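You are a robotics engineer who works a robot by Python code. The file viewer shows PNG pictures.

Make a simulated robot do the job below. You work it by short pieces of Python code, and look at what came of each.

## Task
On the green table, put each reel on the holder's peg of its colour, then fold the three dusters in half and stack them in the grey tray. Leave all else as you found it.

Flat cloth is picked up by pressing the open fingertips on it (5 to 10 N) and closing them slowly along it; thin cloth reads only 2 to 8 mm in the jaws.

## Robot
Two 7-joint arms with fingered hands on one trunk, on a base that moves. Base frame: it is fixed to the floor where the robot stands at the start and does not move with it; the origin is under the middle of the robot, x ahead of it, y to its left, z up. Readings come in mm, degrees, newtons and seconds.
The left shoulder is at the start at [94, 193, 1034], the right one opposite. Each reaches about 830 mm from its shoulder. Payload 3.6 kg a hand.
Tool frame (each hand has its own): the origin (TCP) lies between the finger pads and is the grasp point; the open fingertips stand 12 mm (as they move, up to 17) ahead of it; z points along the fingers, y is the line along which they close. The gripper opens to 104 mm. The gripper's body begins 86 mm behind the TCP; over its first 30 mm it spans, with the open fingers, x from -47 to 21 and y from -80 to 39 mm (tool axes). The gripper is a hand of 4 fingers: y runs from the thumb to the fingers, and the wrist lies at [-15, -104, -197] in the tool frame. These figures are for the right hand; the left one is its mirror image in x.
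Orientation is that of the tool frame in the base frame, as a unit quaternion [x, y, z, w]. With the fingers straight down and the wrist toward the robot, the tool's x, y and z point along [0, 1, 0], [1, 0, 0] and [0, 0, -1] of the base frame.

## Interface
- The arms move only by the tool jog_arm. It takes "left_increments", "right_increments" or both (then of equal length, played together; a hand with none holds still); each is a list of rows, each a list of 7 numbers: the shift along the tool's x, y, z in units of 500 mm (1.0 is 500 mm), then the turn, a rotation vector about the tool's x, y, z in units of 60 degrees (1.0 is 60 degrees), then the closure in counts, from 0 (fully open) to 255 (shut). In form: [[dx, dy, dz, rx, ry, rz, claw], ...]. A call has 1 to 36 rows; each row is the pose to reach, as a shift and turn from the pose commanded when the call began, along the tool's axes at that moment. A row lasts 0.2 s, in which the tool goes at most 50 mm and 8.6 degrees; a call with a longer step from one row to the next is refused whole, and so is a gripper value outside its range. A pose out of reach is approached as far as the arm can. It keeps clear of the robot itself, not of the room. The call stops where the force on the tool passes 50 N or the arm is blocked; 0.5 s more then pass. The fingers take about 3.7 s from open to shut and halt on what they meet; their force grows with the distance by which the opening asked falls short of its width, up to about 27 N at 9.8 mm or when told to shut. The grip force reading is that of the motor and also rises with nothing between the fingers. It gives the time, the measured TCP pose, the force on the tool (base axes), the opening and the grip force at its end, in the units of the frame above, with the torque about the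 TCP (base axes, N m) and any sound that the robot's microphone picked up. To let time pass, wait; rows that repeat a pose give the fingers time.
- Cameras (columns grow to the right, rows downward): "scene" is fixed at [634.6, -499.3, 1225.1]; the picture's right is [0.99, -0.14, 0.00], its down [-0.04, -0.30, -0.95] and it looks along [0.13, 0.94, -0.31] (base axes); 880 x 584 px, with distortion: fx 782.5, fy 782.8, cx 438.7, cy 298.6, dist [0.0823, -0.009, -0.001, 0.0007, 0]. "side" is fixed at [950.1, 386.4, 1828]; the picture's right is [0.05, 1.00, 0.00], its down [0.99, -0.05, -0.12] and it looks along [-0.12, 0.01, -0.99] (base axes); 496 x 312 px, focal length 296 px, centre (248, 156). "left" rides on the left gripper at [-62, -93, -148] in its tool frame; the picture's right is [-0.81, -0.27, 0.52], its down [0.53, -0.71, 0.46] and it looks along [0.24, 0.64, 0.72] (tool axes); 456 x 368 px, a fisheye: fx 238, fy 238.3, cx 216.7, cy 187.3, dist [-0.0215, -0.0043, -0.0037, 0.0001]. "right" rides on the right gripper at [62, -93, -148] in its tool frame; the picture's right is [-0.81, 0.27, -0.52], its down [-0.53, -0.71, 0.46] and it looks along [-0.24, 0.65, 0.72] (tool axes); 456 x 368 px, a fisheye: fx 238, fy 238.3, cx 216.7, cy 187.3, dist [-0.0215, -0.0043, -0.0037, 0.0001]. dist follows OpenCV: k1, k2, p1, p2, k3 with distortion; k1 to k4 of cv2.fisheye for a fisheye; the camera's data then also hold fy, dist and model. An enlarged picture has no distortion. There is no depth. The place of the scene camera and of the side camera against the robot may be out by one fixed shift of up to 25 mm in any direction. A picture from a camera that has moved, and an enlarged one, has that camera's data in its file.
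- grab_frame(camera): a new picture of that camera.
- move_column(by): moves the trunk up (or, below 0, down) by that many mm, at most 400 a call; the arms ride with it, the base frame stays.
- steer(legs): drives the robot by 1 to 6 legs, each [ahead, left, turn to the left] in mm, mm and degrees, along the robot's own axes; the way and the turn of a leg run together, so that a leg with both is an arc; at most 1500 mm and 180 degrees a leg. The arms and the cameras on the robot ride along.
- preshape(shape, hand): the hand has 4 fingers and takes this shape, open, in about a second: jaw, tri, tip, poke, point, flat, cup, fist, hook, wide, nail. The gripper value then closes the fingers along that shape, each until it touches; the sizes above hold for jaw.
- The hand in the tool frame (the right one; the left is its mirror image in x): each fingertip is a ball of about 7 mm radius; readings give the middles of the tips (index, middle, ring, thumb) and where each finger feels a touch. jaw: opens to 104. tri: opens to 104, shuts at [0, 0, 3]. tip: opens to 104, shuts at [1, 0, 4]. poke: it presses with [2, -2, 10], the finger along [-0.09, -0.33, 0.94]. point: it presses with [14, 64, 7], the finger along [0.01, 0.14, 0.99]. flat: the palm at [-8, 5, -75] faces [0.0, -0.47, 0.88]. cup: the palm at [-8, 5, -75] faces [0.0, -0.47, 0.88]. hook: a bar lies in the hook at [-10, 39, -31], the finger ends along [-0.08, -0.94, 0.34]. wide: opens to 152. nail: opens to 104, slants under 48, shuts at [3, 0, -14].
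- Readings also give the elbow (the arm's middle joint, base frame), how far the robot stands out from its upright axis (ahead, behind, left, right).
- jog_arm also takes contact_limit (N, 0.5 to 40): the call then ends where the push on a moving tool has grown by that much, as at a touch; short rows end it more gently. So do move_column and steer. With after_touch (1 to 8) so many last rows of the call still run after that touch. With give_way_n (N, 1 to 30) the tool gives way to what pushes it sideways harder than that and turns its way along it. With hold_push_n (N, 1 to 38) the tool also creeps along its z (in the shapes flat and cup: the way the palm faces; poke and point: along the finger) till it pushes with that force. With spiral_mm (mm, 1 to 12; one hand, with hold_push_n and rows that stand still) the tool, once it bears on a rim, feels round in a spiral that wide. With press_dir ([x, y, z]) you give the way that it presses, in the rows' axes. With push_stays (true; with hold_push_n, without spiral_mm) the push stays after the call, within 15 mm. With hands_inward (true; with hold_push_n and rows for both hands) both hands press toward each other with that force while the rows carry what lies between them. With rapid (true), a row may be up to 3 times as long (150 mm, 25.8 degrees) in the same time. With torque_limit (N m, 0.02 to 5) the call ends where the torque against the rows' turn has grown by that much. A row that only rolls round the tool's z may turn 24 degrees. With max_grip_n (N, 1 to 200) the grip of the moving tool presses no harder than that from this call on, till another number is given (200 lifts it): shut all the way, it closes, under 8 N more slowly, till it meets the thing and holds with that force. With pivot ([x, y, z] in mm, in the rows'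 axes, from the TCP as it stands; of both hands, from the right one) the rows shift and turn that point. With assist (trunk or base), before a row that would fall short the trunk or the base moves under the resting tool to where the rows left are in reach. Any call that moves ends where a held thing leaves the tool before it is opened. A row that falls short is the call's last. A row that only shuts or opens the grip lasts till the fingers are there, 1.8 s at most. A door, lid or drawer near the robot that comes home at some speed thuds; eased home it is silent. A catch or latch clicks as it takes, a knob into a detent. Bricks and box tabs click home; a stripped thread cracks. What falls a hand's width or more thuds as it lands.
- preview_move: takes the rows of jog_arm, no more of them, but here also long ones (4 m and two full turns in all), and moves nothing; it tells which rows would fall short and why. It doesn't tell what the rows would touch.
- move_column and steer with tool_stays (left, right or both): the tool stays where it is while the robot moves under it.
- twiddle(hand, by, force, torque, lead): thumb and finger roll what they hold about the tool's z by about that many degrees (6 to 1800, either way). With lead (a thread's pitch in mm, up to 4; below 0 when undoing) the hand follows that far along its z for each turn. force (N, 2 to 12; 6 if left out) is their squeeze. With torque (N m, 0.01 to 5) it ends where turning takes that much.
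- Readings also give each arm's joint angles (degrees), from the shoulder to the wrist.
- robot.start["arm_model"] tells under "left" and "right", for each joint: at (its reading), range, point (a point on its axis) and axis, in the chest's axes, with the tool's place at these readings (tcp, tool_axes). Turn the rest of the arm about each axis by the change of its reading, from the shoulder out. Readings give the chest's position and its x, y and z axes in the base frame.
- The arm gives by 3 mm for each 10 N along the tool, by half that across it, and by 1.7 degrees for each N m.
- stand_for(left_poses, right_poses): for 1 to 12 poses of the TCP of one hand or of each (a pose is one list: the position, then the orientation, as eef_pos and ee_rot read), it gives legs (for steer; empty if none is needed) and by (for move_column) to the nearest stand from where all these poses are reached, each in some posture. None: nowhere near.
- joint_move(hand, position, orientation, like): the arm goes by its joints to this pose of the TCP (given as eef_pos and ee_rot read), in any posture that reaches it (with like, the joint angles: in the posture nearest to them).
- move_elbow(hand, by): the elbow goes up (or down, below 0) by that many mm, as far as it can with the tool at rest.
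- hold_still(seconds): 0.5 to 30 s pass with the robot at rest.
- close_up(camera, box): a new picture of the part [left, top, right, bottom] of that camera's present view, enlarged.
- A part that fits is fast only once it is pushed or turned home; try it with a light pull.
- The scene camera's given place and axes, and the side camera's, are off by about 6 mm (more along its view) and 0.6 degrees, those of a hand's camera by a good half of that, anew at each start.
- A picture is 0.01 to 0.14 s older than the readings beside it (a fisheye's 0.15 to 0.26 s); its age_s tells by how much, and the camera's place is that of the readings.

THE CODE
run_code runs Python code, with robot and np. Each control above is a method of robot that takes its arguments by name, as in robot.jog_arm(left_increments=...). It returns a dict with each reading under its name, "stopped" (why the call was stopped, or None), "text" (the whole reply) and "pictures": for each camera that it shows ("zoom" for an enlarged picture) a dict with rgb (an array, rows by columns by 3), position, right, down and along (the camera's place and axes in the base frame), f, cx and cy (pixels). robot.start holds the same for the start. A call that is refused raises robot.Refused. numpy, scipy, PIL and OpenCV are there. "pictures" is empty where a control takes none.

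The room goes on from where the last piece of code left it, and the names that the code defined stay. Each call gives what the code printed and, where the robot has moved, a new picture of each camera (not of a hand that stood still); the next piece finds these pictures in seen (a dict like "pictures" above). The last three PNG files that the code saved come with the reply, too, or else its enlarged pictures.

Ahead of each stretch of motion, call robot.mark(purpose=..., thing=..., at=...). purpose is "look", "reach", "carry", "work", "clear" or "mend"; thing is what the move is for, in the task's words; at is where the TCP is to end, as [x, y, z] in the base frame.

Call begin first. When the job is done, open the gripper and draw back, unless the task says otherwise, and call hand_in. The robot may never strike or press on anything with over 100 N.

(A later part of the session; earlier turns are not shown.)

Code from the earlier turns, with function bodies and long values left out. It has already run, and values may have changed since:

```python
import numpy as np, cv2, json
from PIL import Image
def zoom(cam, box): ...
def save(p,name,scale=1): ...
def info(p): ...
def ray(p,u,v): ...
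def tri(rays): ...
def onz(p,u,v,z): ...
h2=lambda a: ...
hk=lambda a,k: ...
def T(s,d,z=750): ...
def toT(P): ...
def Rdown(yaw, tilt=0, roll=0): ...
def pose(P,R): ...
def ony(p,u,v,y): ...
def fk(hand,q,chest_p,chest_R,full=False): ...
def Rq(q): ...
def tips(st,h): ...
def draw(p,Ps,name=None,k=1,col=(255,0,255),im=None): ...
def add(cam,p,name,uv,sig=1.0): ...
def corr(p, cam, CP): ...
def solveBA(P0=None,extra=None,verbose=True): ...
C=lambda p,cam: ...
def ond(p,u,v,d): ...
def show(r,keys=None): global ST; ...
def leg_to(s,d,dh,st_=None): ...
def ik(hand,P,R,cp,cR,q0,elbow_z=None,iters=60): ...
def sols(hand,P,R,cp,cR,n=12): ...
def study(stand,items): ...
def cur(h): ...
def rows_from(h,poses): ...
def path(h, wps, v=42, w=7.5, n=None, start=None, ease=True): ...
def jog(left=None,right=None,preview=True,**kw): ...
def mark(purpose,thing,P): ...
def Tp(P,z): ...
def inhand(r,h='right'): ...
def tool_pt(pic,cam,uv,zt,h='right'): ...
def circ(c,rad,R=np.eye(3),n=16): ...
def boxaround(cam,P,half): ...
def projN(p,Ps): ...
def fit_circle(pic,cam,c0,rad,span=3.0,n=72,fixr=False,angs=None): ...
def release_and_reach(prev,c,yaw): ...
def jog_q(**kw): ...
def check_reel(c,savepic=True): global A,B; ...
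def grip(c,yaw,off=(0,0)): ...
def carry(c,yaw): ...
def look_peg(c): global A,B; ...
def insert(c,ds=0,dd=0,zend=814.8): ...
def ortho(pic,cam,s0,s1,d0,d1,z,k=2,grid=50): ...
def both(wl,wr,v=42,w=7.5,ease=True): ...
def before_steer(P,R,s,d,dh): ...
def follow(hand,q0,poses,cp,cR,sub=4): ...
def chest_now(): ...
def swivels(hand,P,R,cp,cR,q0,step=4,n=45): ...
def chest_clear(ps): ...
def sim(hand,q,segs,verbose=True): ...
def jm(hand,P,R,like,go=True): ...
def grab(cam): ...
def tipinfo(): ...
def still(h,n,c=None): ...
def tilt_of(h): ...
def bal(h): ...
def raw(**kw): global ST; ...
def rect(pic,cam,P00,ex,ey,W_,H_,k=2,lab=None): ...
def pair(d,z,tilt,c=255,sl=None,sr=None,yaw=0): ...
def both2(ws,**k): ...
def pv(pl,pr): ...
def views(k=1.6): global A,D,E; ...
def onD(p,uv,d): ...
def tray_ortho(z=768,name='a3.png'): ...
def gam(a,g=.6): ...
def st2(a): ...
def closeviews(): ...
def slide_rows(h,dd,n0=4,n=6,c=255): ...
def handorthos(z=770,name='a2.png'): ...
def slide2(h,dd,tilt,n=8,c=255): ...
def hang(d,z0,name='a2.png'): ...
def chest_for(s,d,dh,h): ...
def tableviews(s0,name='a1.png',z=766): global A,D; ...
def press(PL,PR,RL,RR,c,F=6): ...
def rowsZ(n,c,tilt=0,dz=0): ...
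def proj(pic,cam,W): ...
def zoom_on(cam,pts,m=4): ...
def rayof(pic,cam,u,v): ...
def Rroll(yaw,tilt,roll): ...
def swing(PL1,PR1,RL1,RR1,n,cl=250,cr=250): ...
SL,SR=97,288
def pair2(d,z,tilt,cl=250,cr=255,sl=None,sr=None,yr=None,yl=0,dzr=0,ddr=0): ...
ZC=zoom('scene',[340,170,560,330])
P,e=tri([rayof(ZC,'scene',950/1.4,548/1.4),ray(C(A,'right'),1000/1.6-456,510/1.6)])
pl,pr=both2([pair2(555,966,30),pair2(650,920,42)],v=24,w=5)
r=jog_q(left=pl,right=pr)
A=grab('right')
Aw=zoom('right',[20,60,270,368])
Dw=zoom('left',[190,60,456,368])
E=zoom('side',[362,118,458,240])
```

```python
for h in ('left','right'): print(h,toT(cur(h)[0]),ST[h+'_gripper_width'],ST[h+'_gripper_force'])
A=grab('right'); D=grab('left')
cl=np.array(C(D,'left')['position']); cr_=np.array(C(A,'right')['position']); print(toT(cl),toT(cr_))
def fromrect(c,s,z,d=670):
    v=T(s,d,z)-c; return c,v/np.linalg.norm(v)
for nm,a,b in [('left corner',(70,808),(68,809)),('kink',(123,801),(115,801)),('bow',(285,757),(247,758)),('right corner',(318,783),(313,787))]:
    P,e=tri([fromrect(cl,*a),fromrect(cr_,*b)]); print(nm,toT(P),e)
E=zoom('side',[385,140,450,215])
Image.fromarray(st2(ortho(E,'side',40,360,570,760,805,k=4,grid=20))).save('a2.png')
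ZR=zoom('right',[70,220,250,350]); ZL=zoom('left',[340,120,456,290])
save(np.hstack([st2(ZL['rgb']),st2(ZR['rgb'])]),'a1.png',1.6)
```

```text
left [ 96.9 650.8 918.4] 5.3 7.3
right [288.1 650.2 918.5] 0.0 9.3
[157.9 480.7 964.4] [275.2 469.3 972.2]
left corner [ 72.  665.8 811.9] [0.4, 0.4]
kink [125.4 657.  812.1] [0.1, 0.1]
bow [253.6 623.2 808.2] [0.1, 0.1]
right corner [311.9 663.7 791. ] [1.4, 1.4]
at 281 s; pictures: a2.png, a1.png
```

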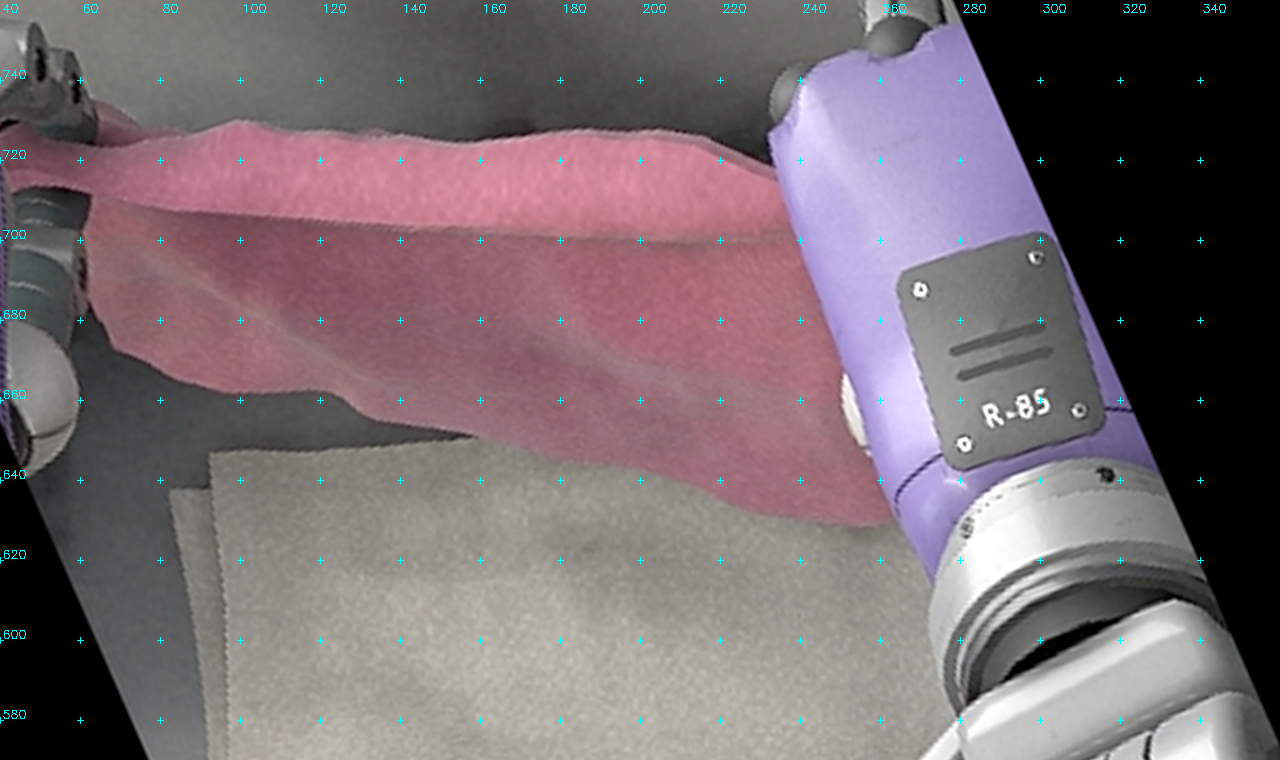

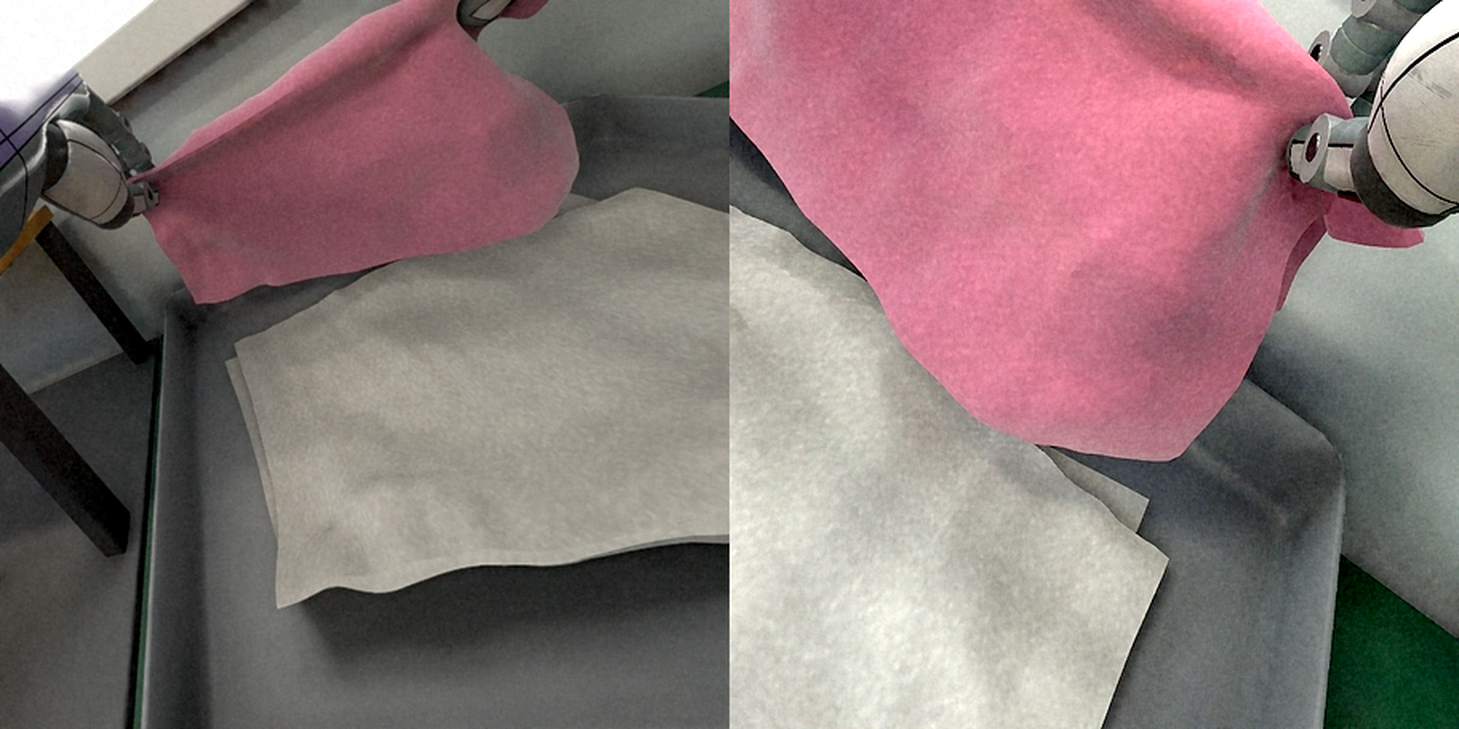

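```python
SL,SR=99,290
mark('work','pink duster',T(SR,622,868))
ws=[pair2(660,893,44,dzr=4),pair2(673,877,45,dzr=6,ddr=2),pair2(650,873,38,dzr=6,yr=14),pair2(620,862,27,dzr=6,yr=11)]
pl,pr=both2(ws,v=11,w=4); print(len(pl))
r=jog_q(left=pl,right=pr); tipinfo()
Aw=zoom('right',[0,60,270,368]); Dw=zoom('left',[190,60,456,368])
save(np.hstack([st2(Dw['rgb']),st2(Aw['rgb'])]),'a1.png',1.6)
E=zoom('side',[375,125,450,215])
Image.fromarray(st2(ortho(E,'side',40,360,540,740,775,k=4,grid=20))).save('a2.png')
```

```text
12
left T [ 99.5 620.4 862.8] F [1.1, -0.6, -0.4] w 5.3 gf 7.6 elb [-87. 205. 967.] stop: None []
right T [290.7 620.4 868. ] F [0.2, 0.0, 0.2] w 0.0 gf 9.2 elb [454. 189. 922.] stop: None []
left tips [[-6.6, 9.1, 3.4], [10.7, 9.1, 2.8], [27.0, 6.1, 0.0], [-1.4, -3.7, 0.7]] touch None tq [0.08, 0.0, 0.06] meanF None
right tips [[6.6, 2.4, 4.0], [-10.6, 2.5, 2.4], [-28.2, -0.7, 0.9], [0.4, -8.9, 2.9]] touch None tq [-0.03, 0.07, 0.08] meanF None
at 284 s; pictures: scene, right, left, side, a1.png, a2.png
```

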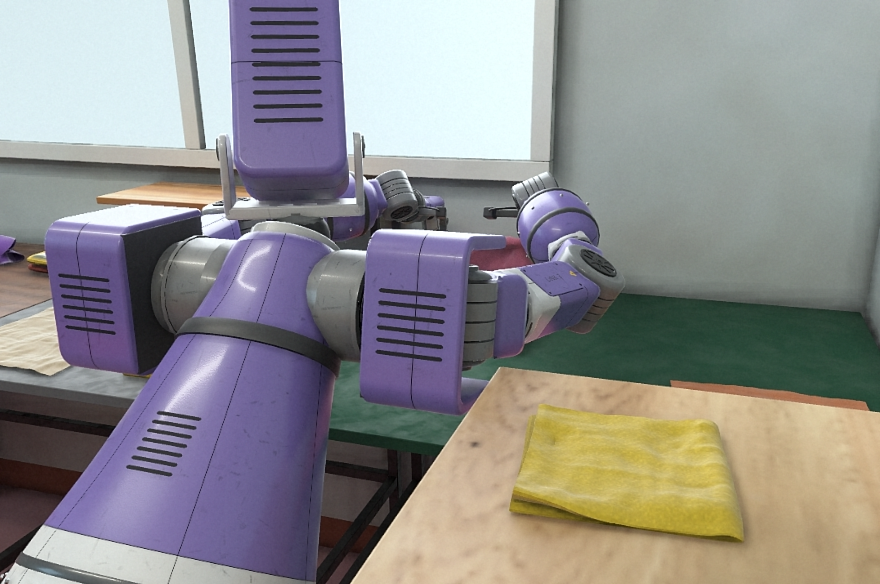

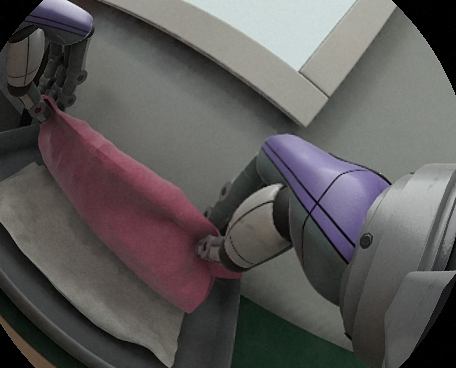

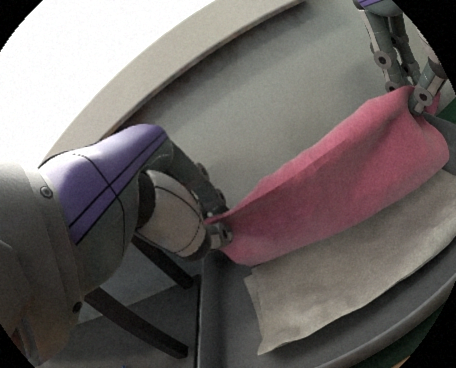

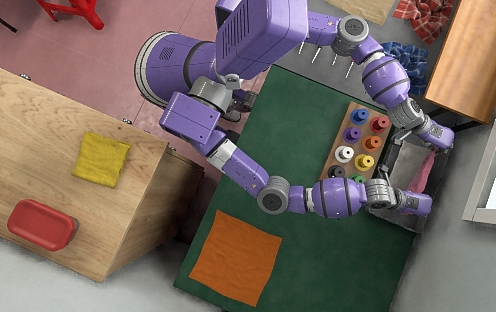

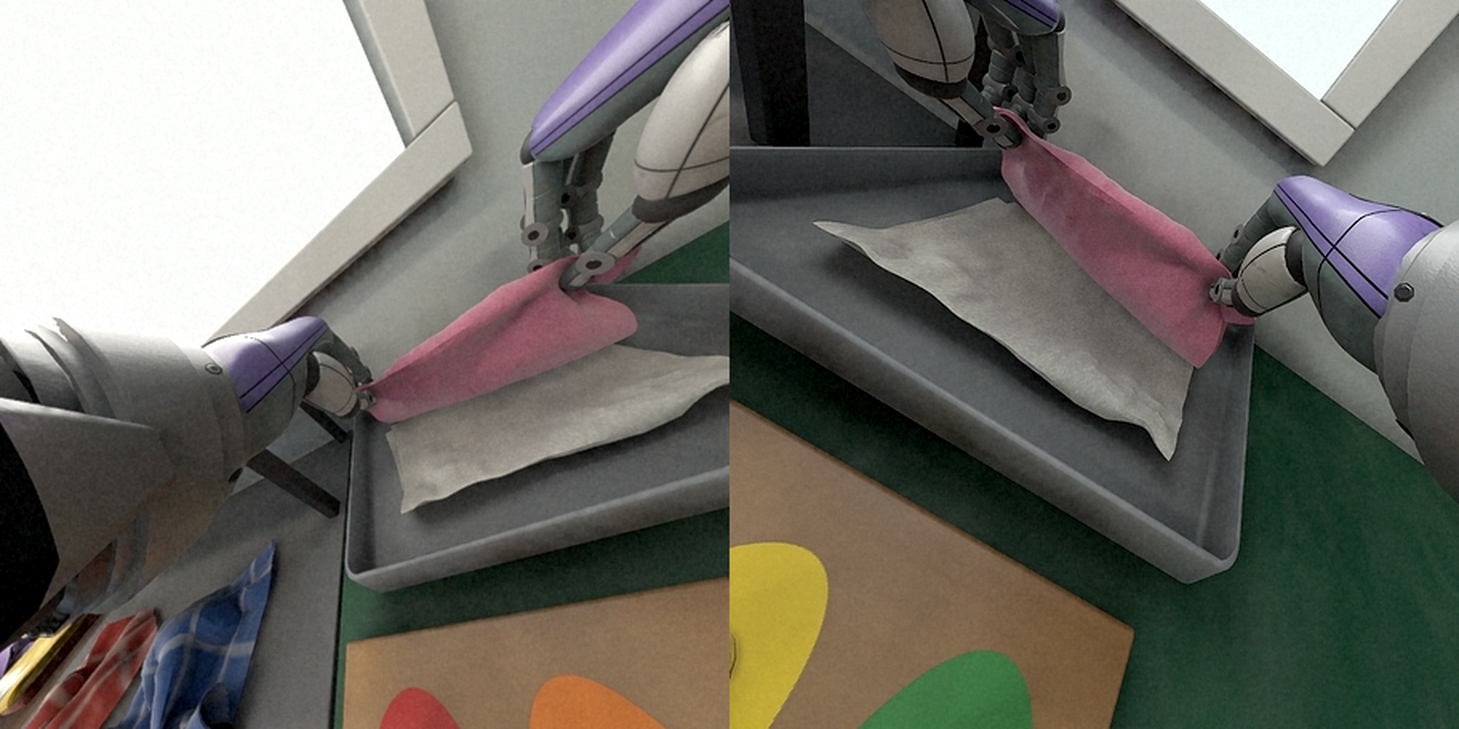

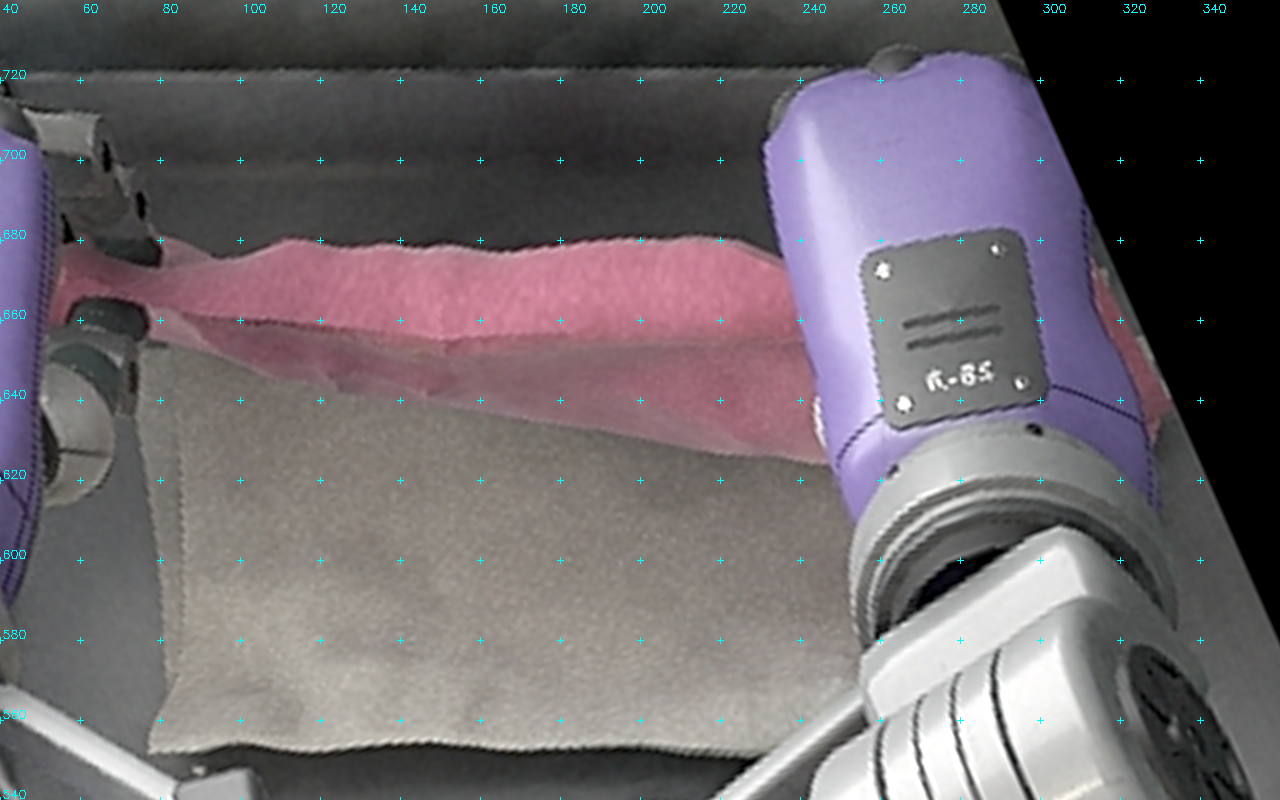

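```python
ZR=zoom('right',[120,230,240,340]); ZR2=zoom('right',[30,120,150,270]); ZL=zoom('left',[215,205,325,295]); ZL2=zoom('left',[360,95,456,215])
save(np.vstack([np.hstack([st2(ZL['rgb']),st2(ZL2['rgb'])]),np.hstack([st2(ZR2['rgb']),st2(ZR['rgb'])])]),'a1.png',1.5)
handorthos(772,'a2.png')
```

```text
at 284 s; pictures: a1.png, a2.png
```

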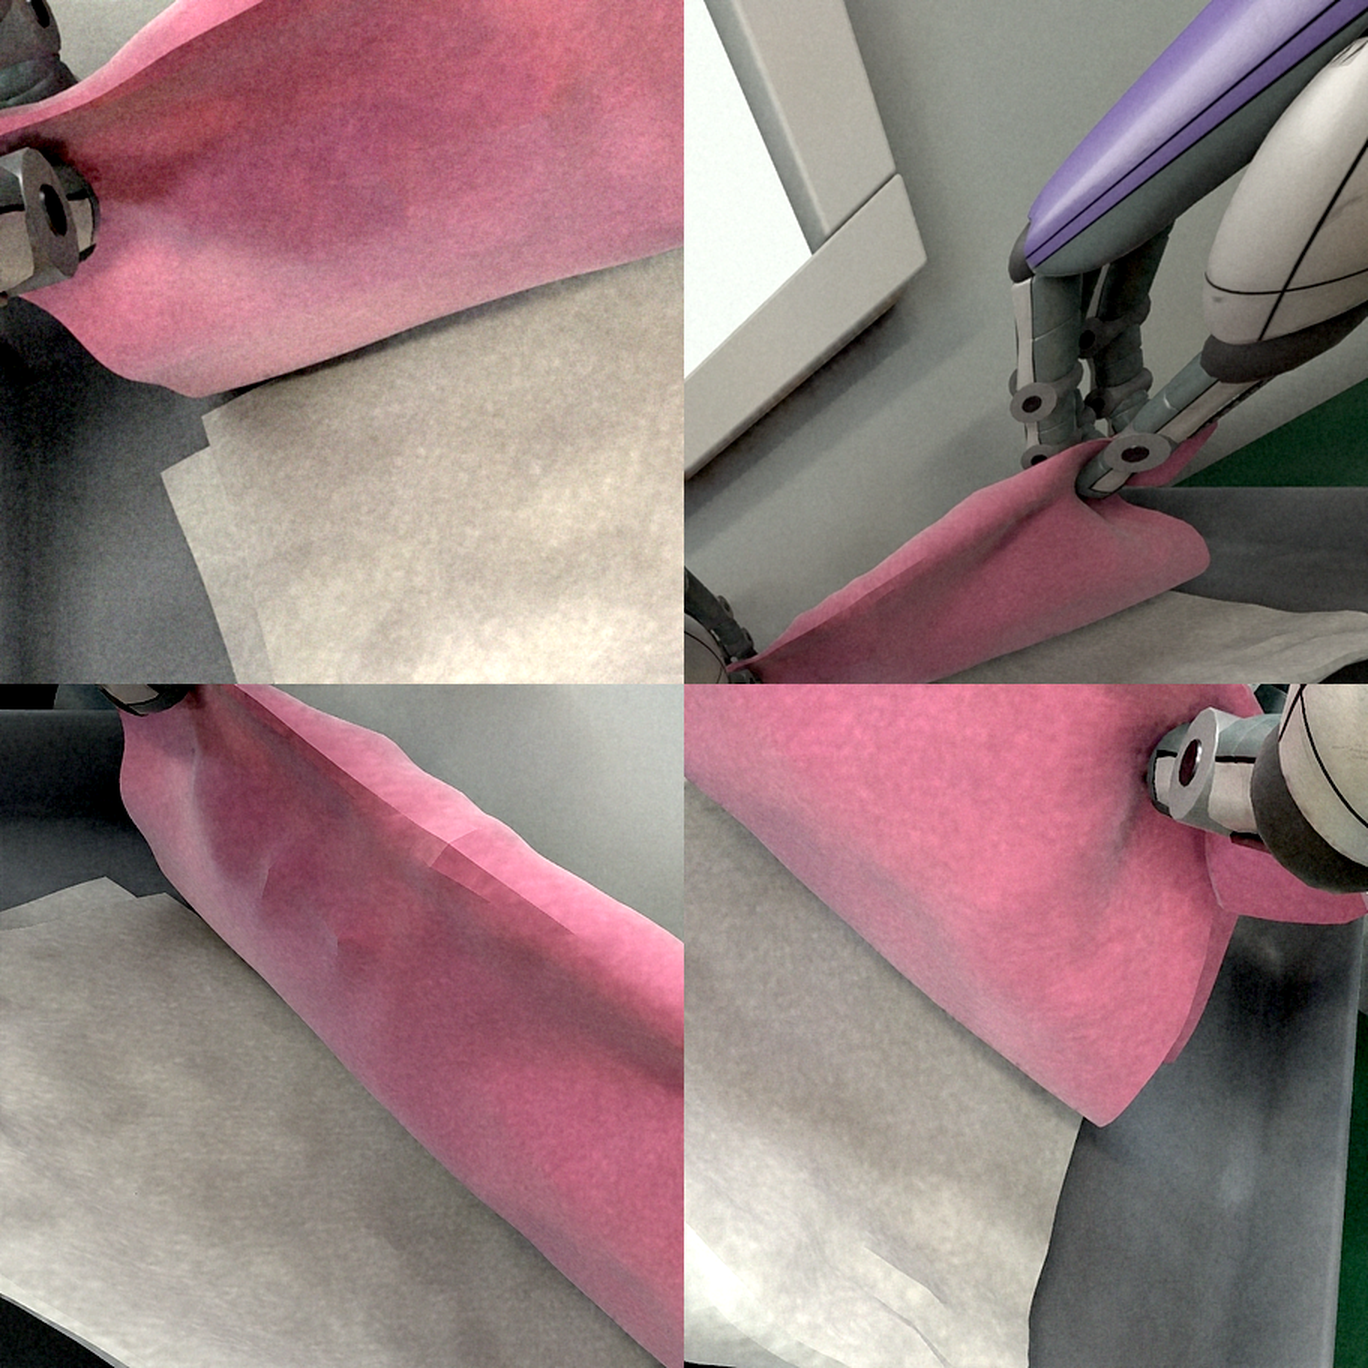

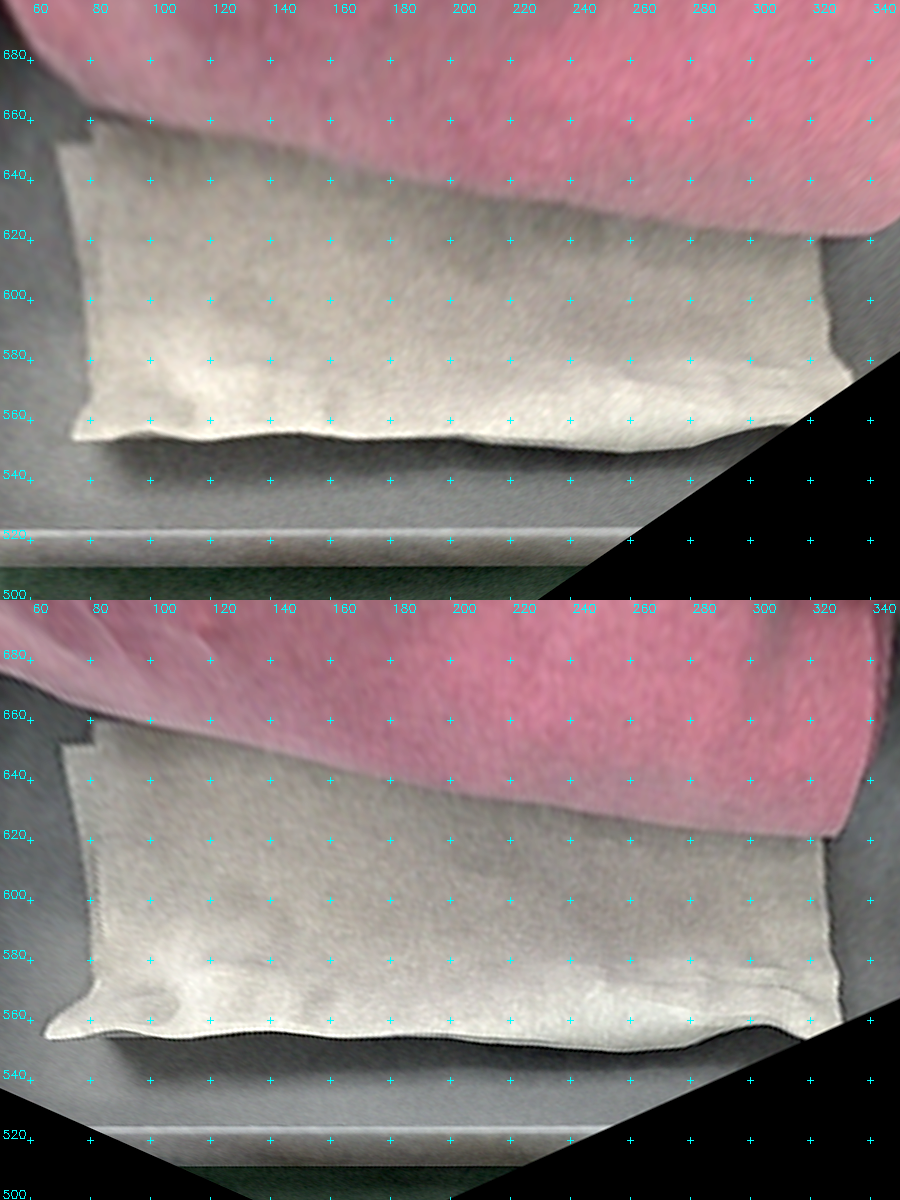

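```python
mark('work','pink duster',T(SR,556,793))
ws=[pair2(594,842,17,dzr=5,yr=9,ddr=-1),pair2(571,815,8,dzr=3,yr=7,ddr=-2),pair2(558,793,2,dzr=0,yr=5,ddr=-2)]
pl,pr=both2(ws,v=13,w=4); print(len(pl))
r=jog_q(left=pl,right=pr); tipinfo()
Aw=zoom('right',[0,40,270,368]); Dw=zoom('left',[190,30,456,368])
save(np.hstack([st2(Dw['rgb']),st2(Aw['rgb'])]),'a1.png',1.6)
handorthos(778,'a2.png'); tray_ortho(775)
```

```text
10
left T [ 98.3 557.1 792.9] F [0.1, -0.1, 0.1] w 5.3 gf 7.3 elb [-78. 207. 963.] stop: None []
right T [289.6 555.4 792.9] F [-0.2, -0.4, 0.4] w 0.0 gf 9.3 elb [439. 192. 920.] stop: None []
left tips [[-6.6, 9.1, 3.4], [10.7, 9.1, 2.8], [27.0, 6.1, 0.0], [-1.4, -3.7, 0.7]] touch None tq [0.01, -0.01, -0.01] meanF None
right tips [[6.4, 4.0, 3.3], [-10.6, 2.5, 2.4], [-28.2, -0.7, 0.9], [0.4, -8.9, 2.9]] touch None tq [0.06, 0.02, 0.01] meanF None
at 286 s; pictures: scene, right, left, side, a1.png, a2.png, a3.png
```

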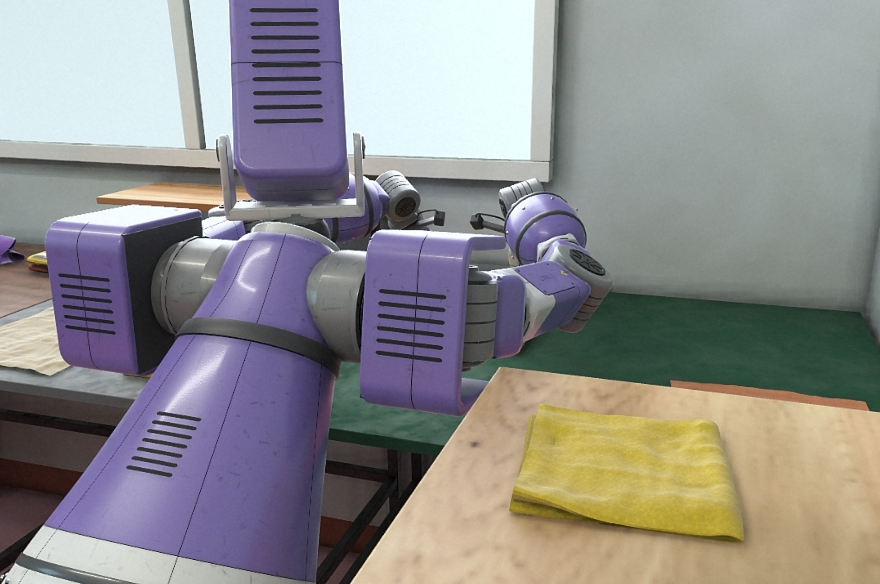

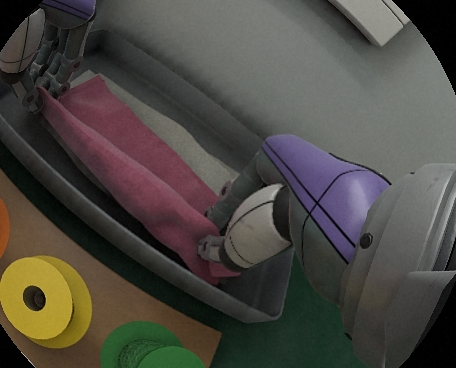

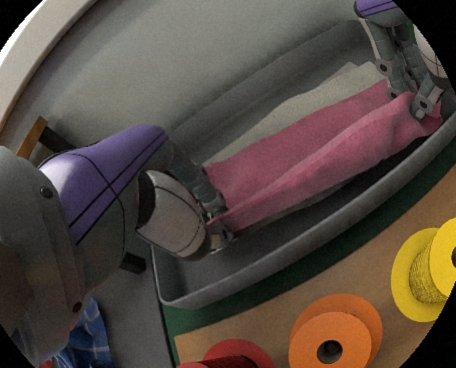

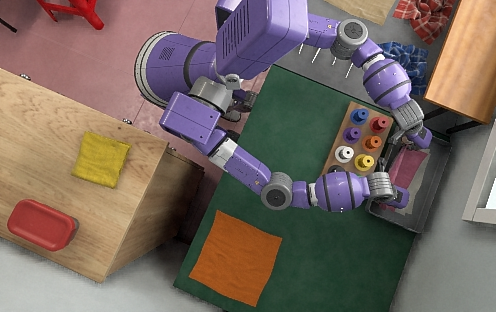

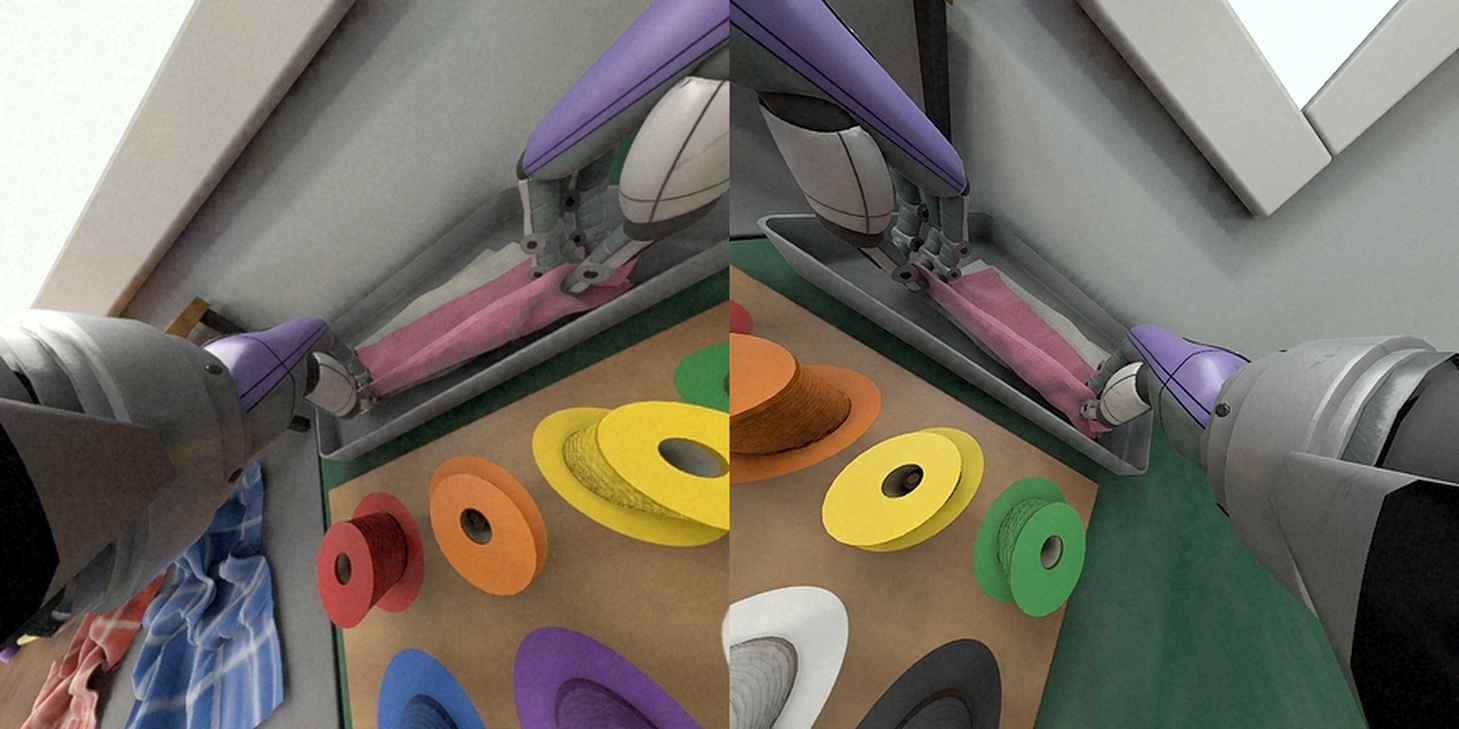

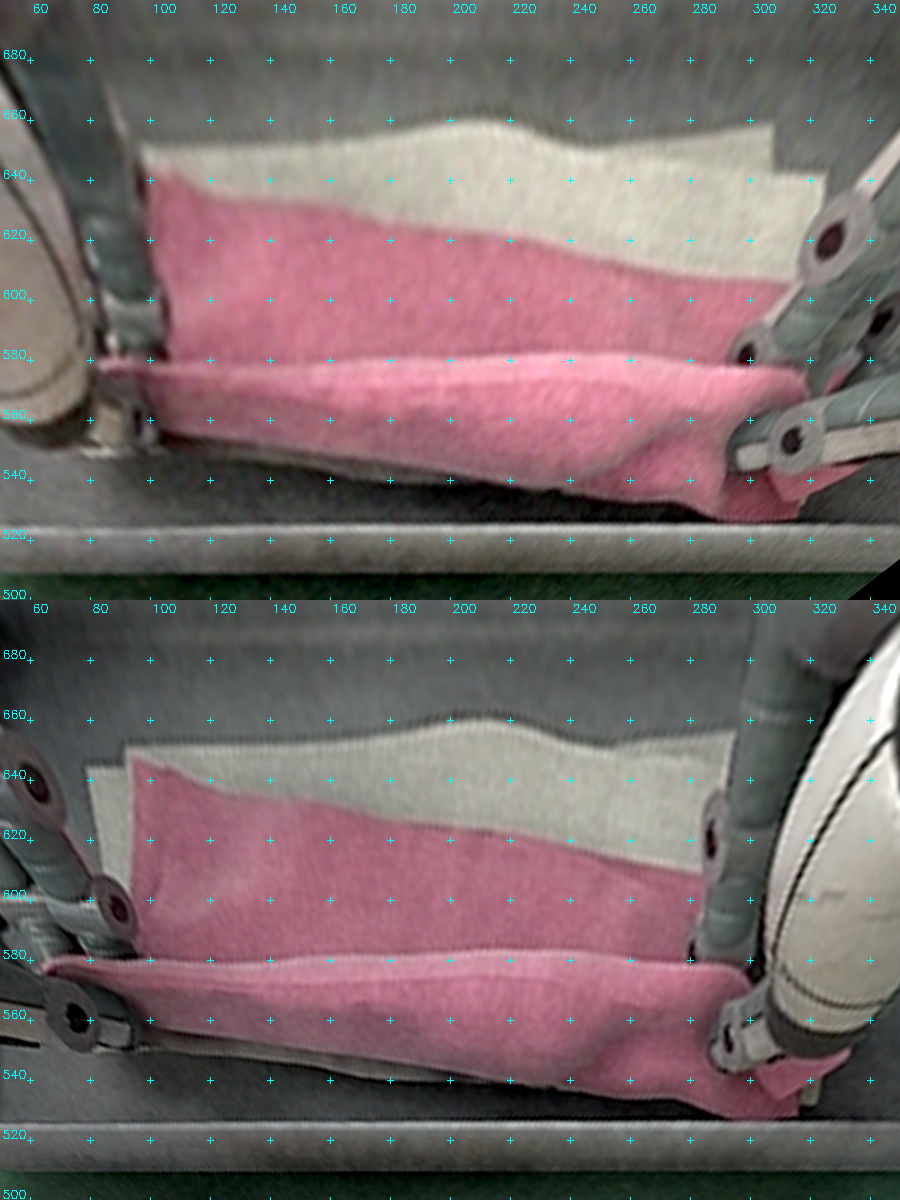

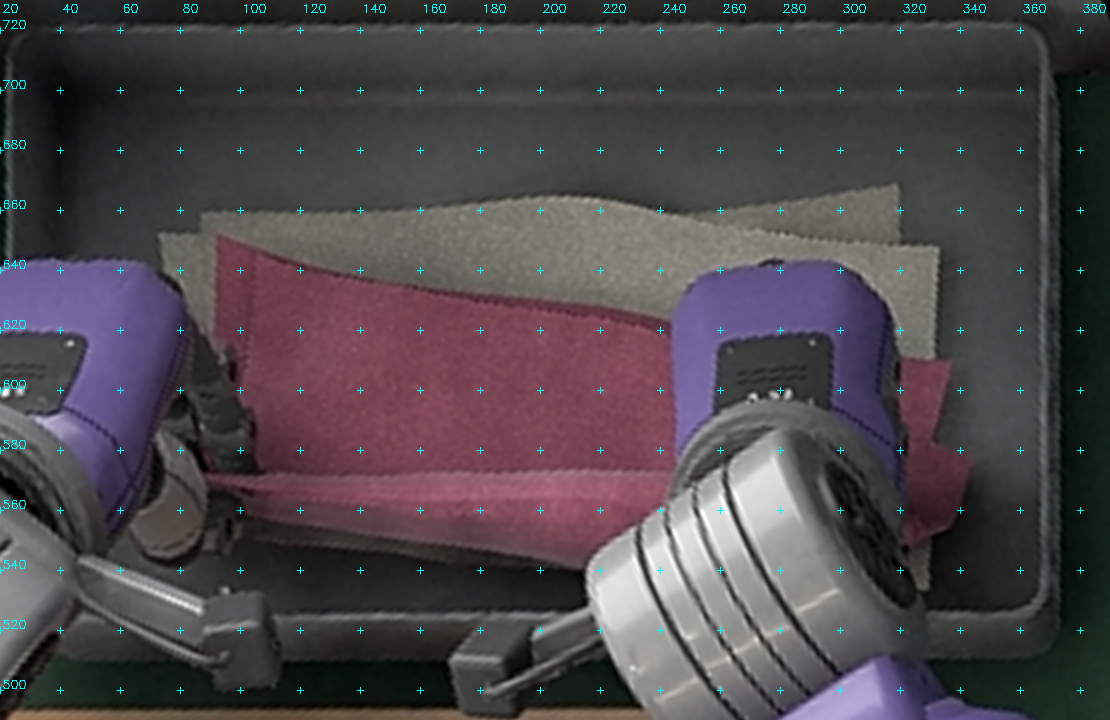

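```python
mark('mend','pink duster',T(SR,678,880))
ws=[pair2(570,832,9,yr=6),pair2(596,876,22,yr=8,dzr=2),pair2(628,894,36,yr=10,dzr=3,ddr=3),pair2(660,891,46,yr=11,dzr=3,ddr=7),pair2(671,882,49,yr=11,dzr=3,ddr=9)]
pl,pr=both2(ws,v=18,w=5.5); print(len(pl))
r=jog_q(left=pl,right=pr); tipinfo()
```

```text
13
left T [100.1 670.8 881.8] F [1.2, -0.8, -0.3] w 5.3 gf 7.4 elb [-67. 207. 937.] stop: None []
right T [290.7 679.9 884.8] F [1.0, -0.3, 1.0] w 0.0 gf 8.8 elb [424. 192. 902.] stop: None []
left tips [[-6.6, 9.1, 3.4], [10.7, 9.1, 2.8], [27.0, 6.1, 0.0], [-1.4, -3.7, 0.7]] touch None tq [0.07, -0.06, 0.14] meanF None
right tips [[7.8, 2.4, 4.0], [-10.6, 2.5, 2.4], [-28.2, -0.7, 0.9], [0.4, -8.9, 2.9]] touch None tq [-0.17, 0.08, 0.21] meanF None
at 289 s; pictures: scene, right, left, side
```

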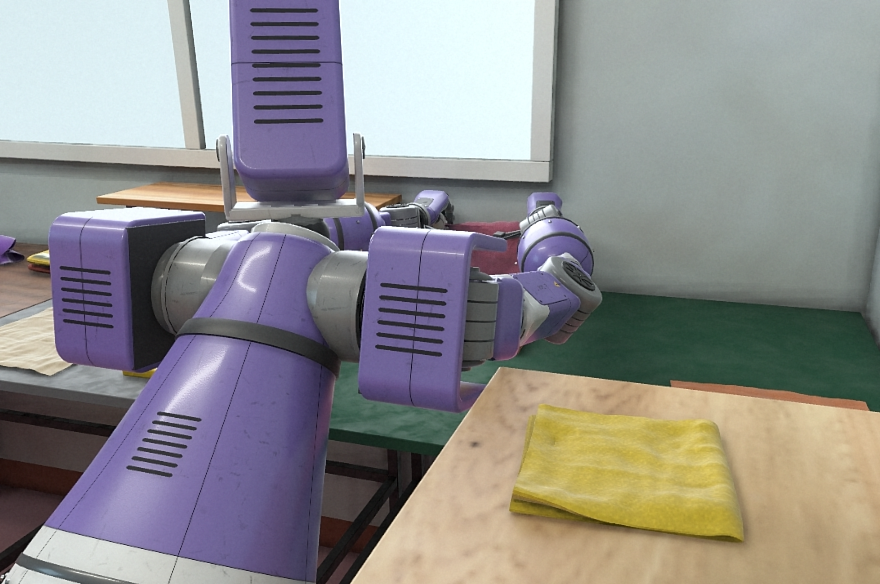

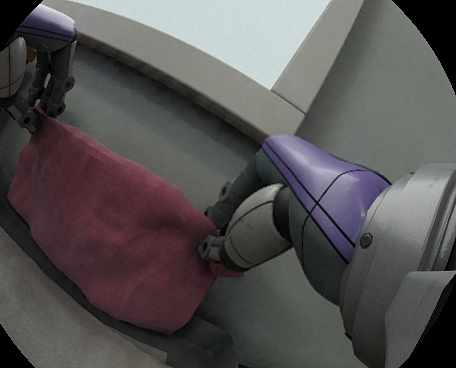

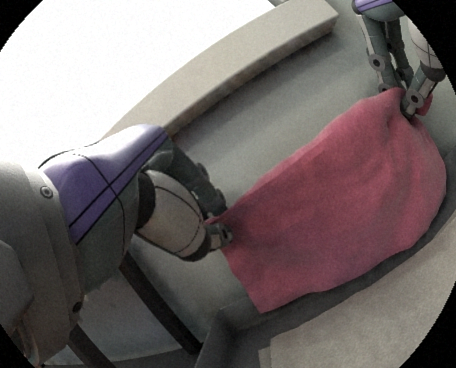

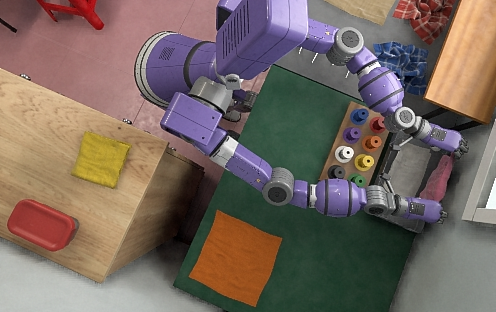

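```python
A=grab('right'); D=grab('left')
Aw=zoom('right',[0,60,270,368]); Dw=zoom('left',[190,60,456,368])
save(np.hstack([st2(Dw['rgb']),st2(Aw['rgb'])]),'a1.png',1.6)
handorthos(772,'a2.png')
E=zoom('side',[375,125,455,220])
Image.fromarray(st2(ortho(E,'side',40,360,560,760,775,k=4,grid=20))).save('a3.png')
```

```text
at 289 s; pictures: a1.png, a2.png, a3.png
```

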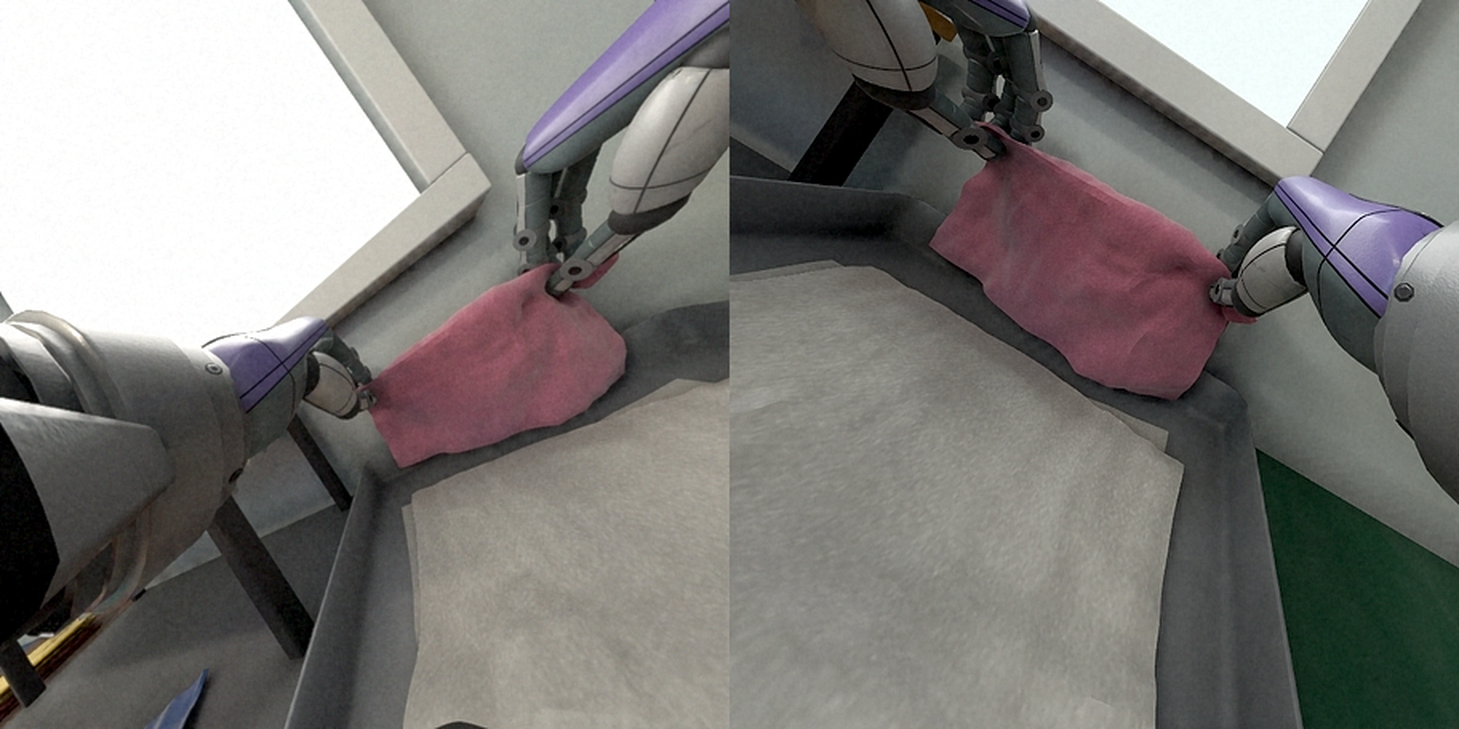

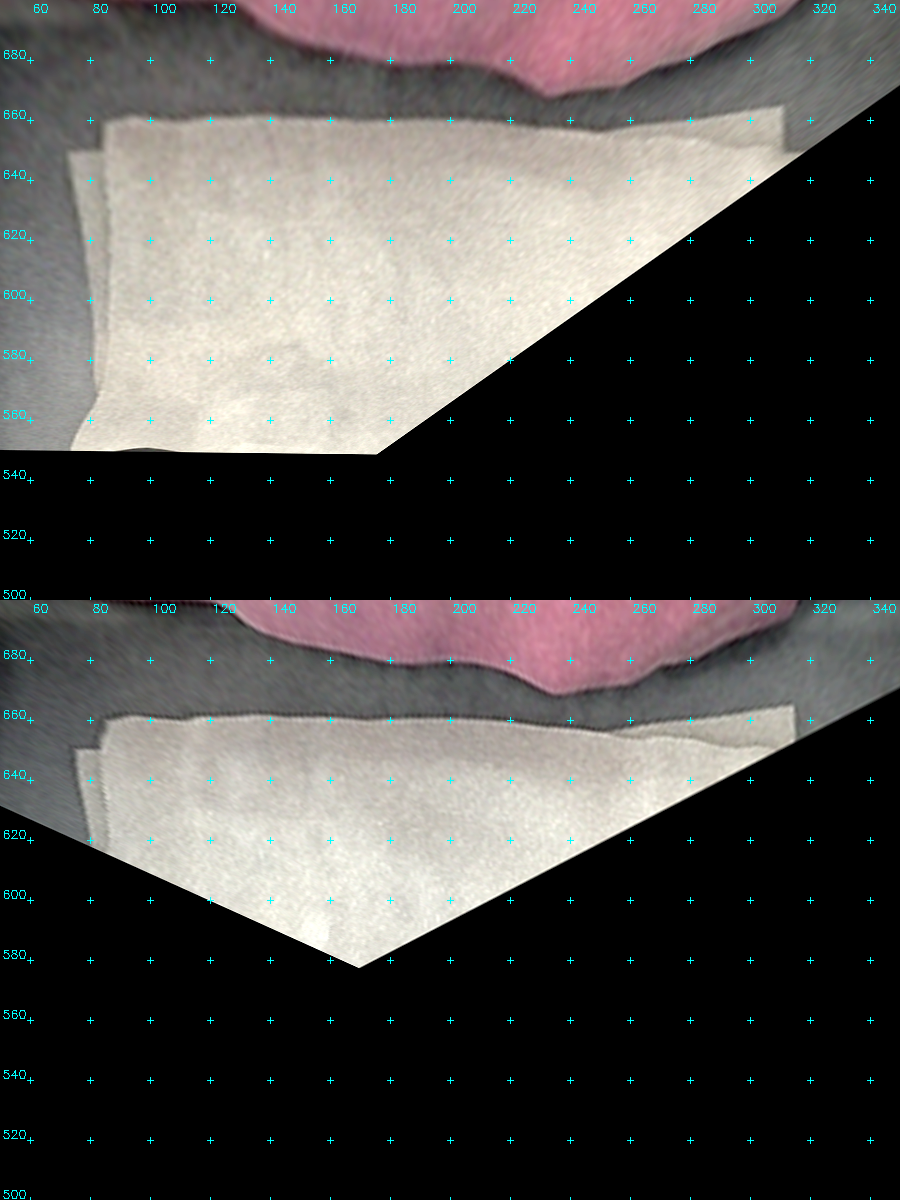

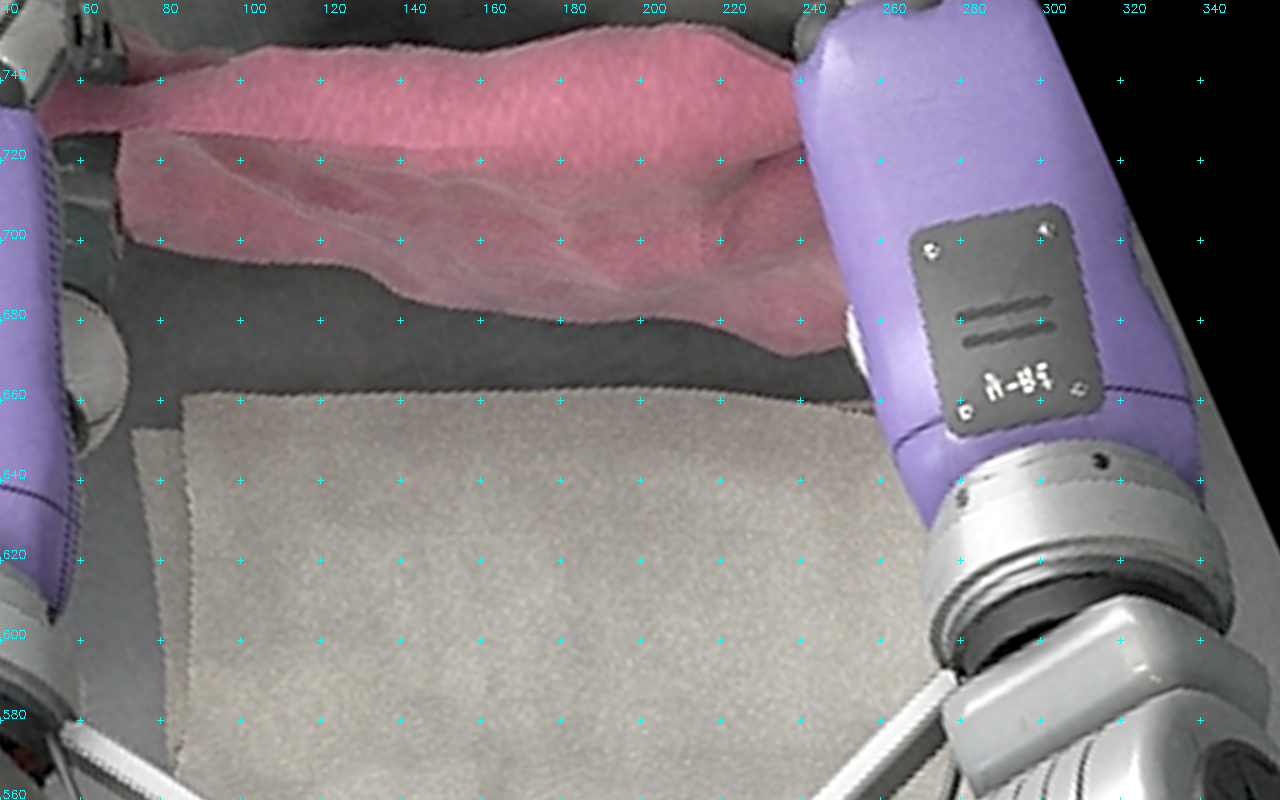

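```python
mark('work','pink duster',T(SR,557,793))
ws=[pair2(661,866,45,yr=11,dzr=2,ddr=8),pair2(637,841,34,yr=10,dzr=0,ddr=6),pair2(599,811,18,yr=8,dzr=-1,ddr=3),pair2(574,797,8,yr=6,ddr=1),pair2(559,793,3,yr=5,ddr=-1)]
pl,pr=both2(ws,v=13,w=4); print(len(pl))
r=jog_q(left=pl,right=pr); tipinfo()
Aw=zoom('right',[0,40,270,368]); Dw=zoom('left',[190,30,456,368])
save(np.hstack([st2(Dw['rgb']),st2(Aw['rgb'])]),'a1.png',1.6)
handorthos(778,'a2.png'); _=tray_ortho(775)
```

```text
14
left T [ 98.  559.  793.8] F [0.4, -0.2, 0.1] w 5.3 gf 7.8 elb [-80. 207. 965.] stop: None []
right T [289.8 558.8 792.7] F [-0.2, 0.2, 0.0] w 0.0 gf 9.6 elb [439. 193. 921.] stop: None []
left tips [[-6.6, 9.1, 3.4], [10.7, 9.1, 2.8], [27.0, 6.1, 0.0], [-1.4, -3.7, 0.7]] touch None tq [0.02, 0.0, 0.01] meanF None
right tips [[7.2, 4.6, 4.2], [-10.6, 2.5, 2.4], [-28.2, -0.7, 0.9], [0.4, -8.9, 2.9]] touch None tq [0.0, 0.01, -0.01] meanF None
at 293 s; pictures: scene, right, left, side, a1.png, a2.png, a3.png
```

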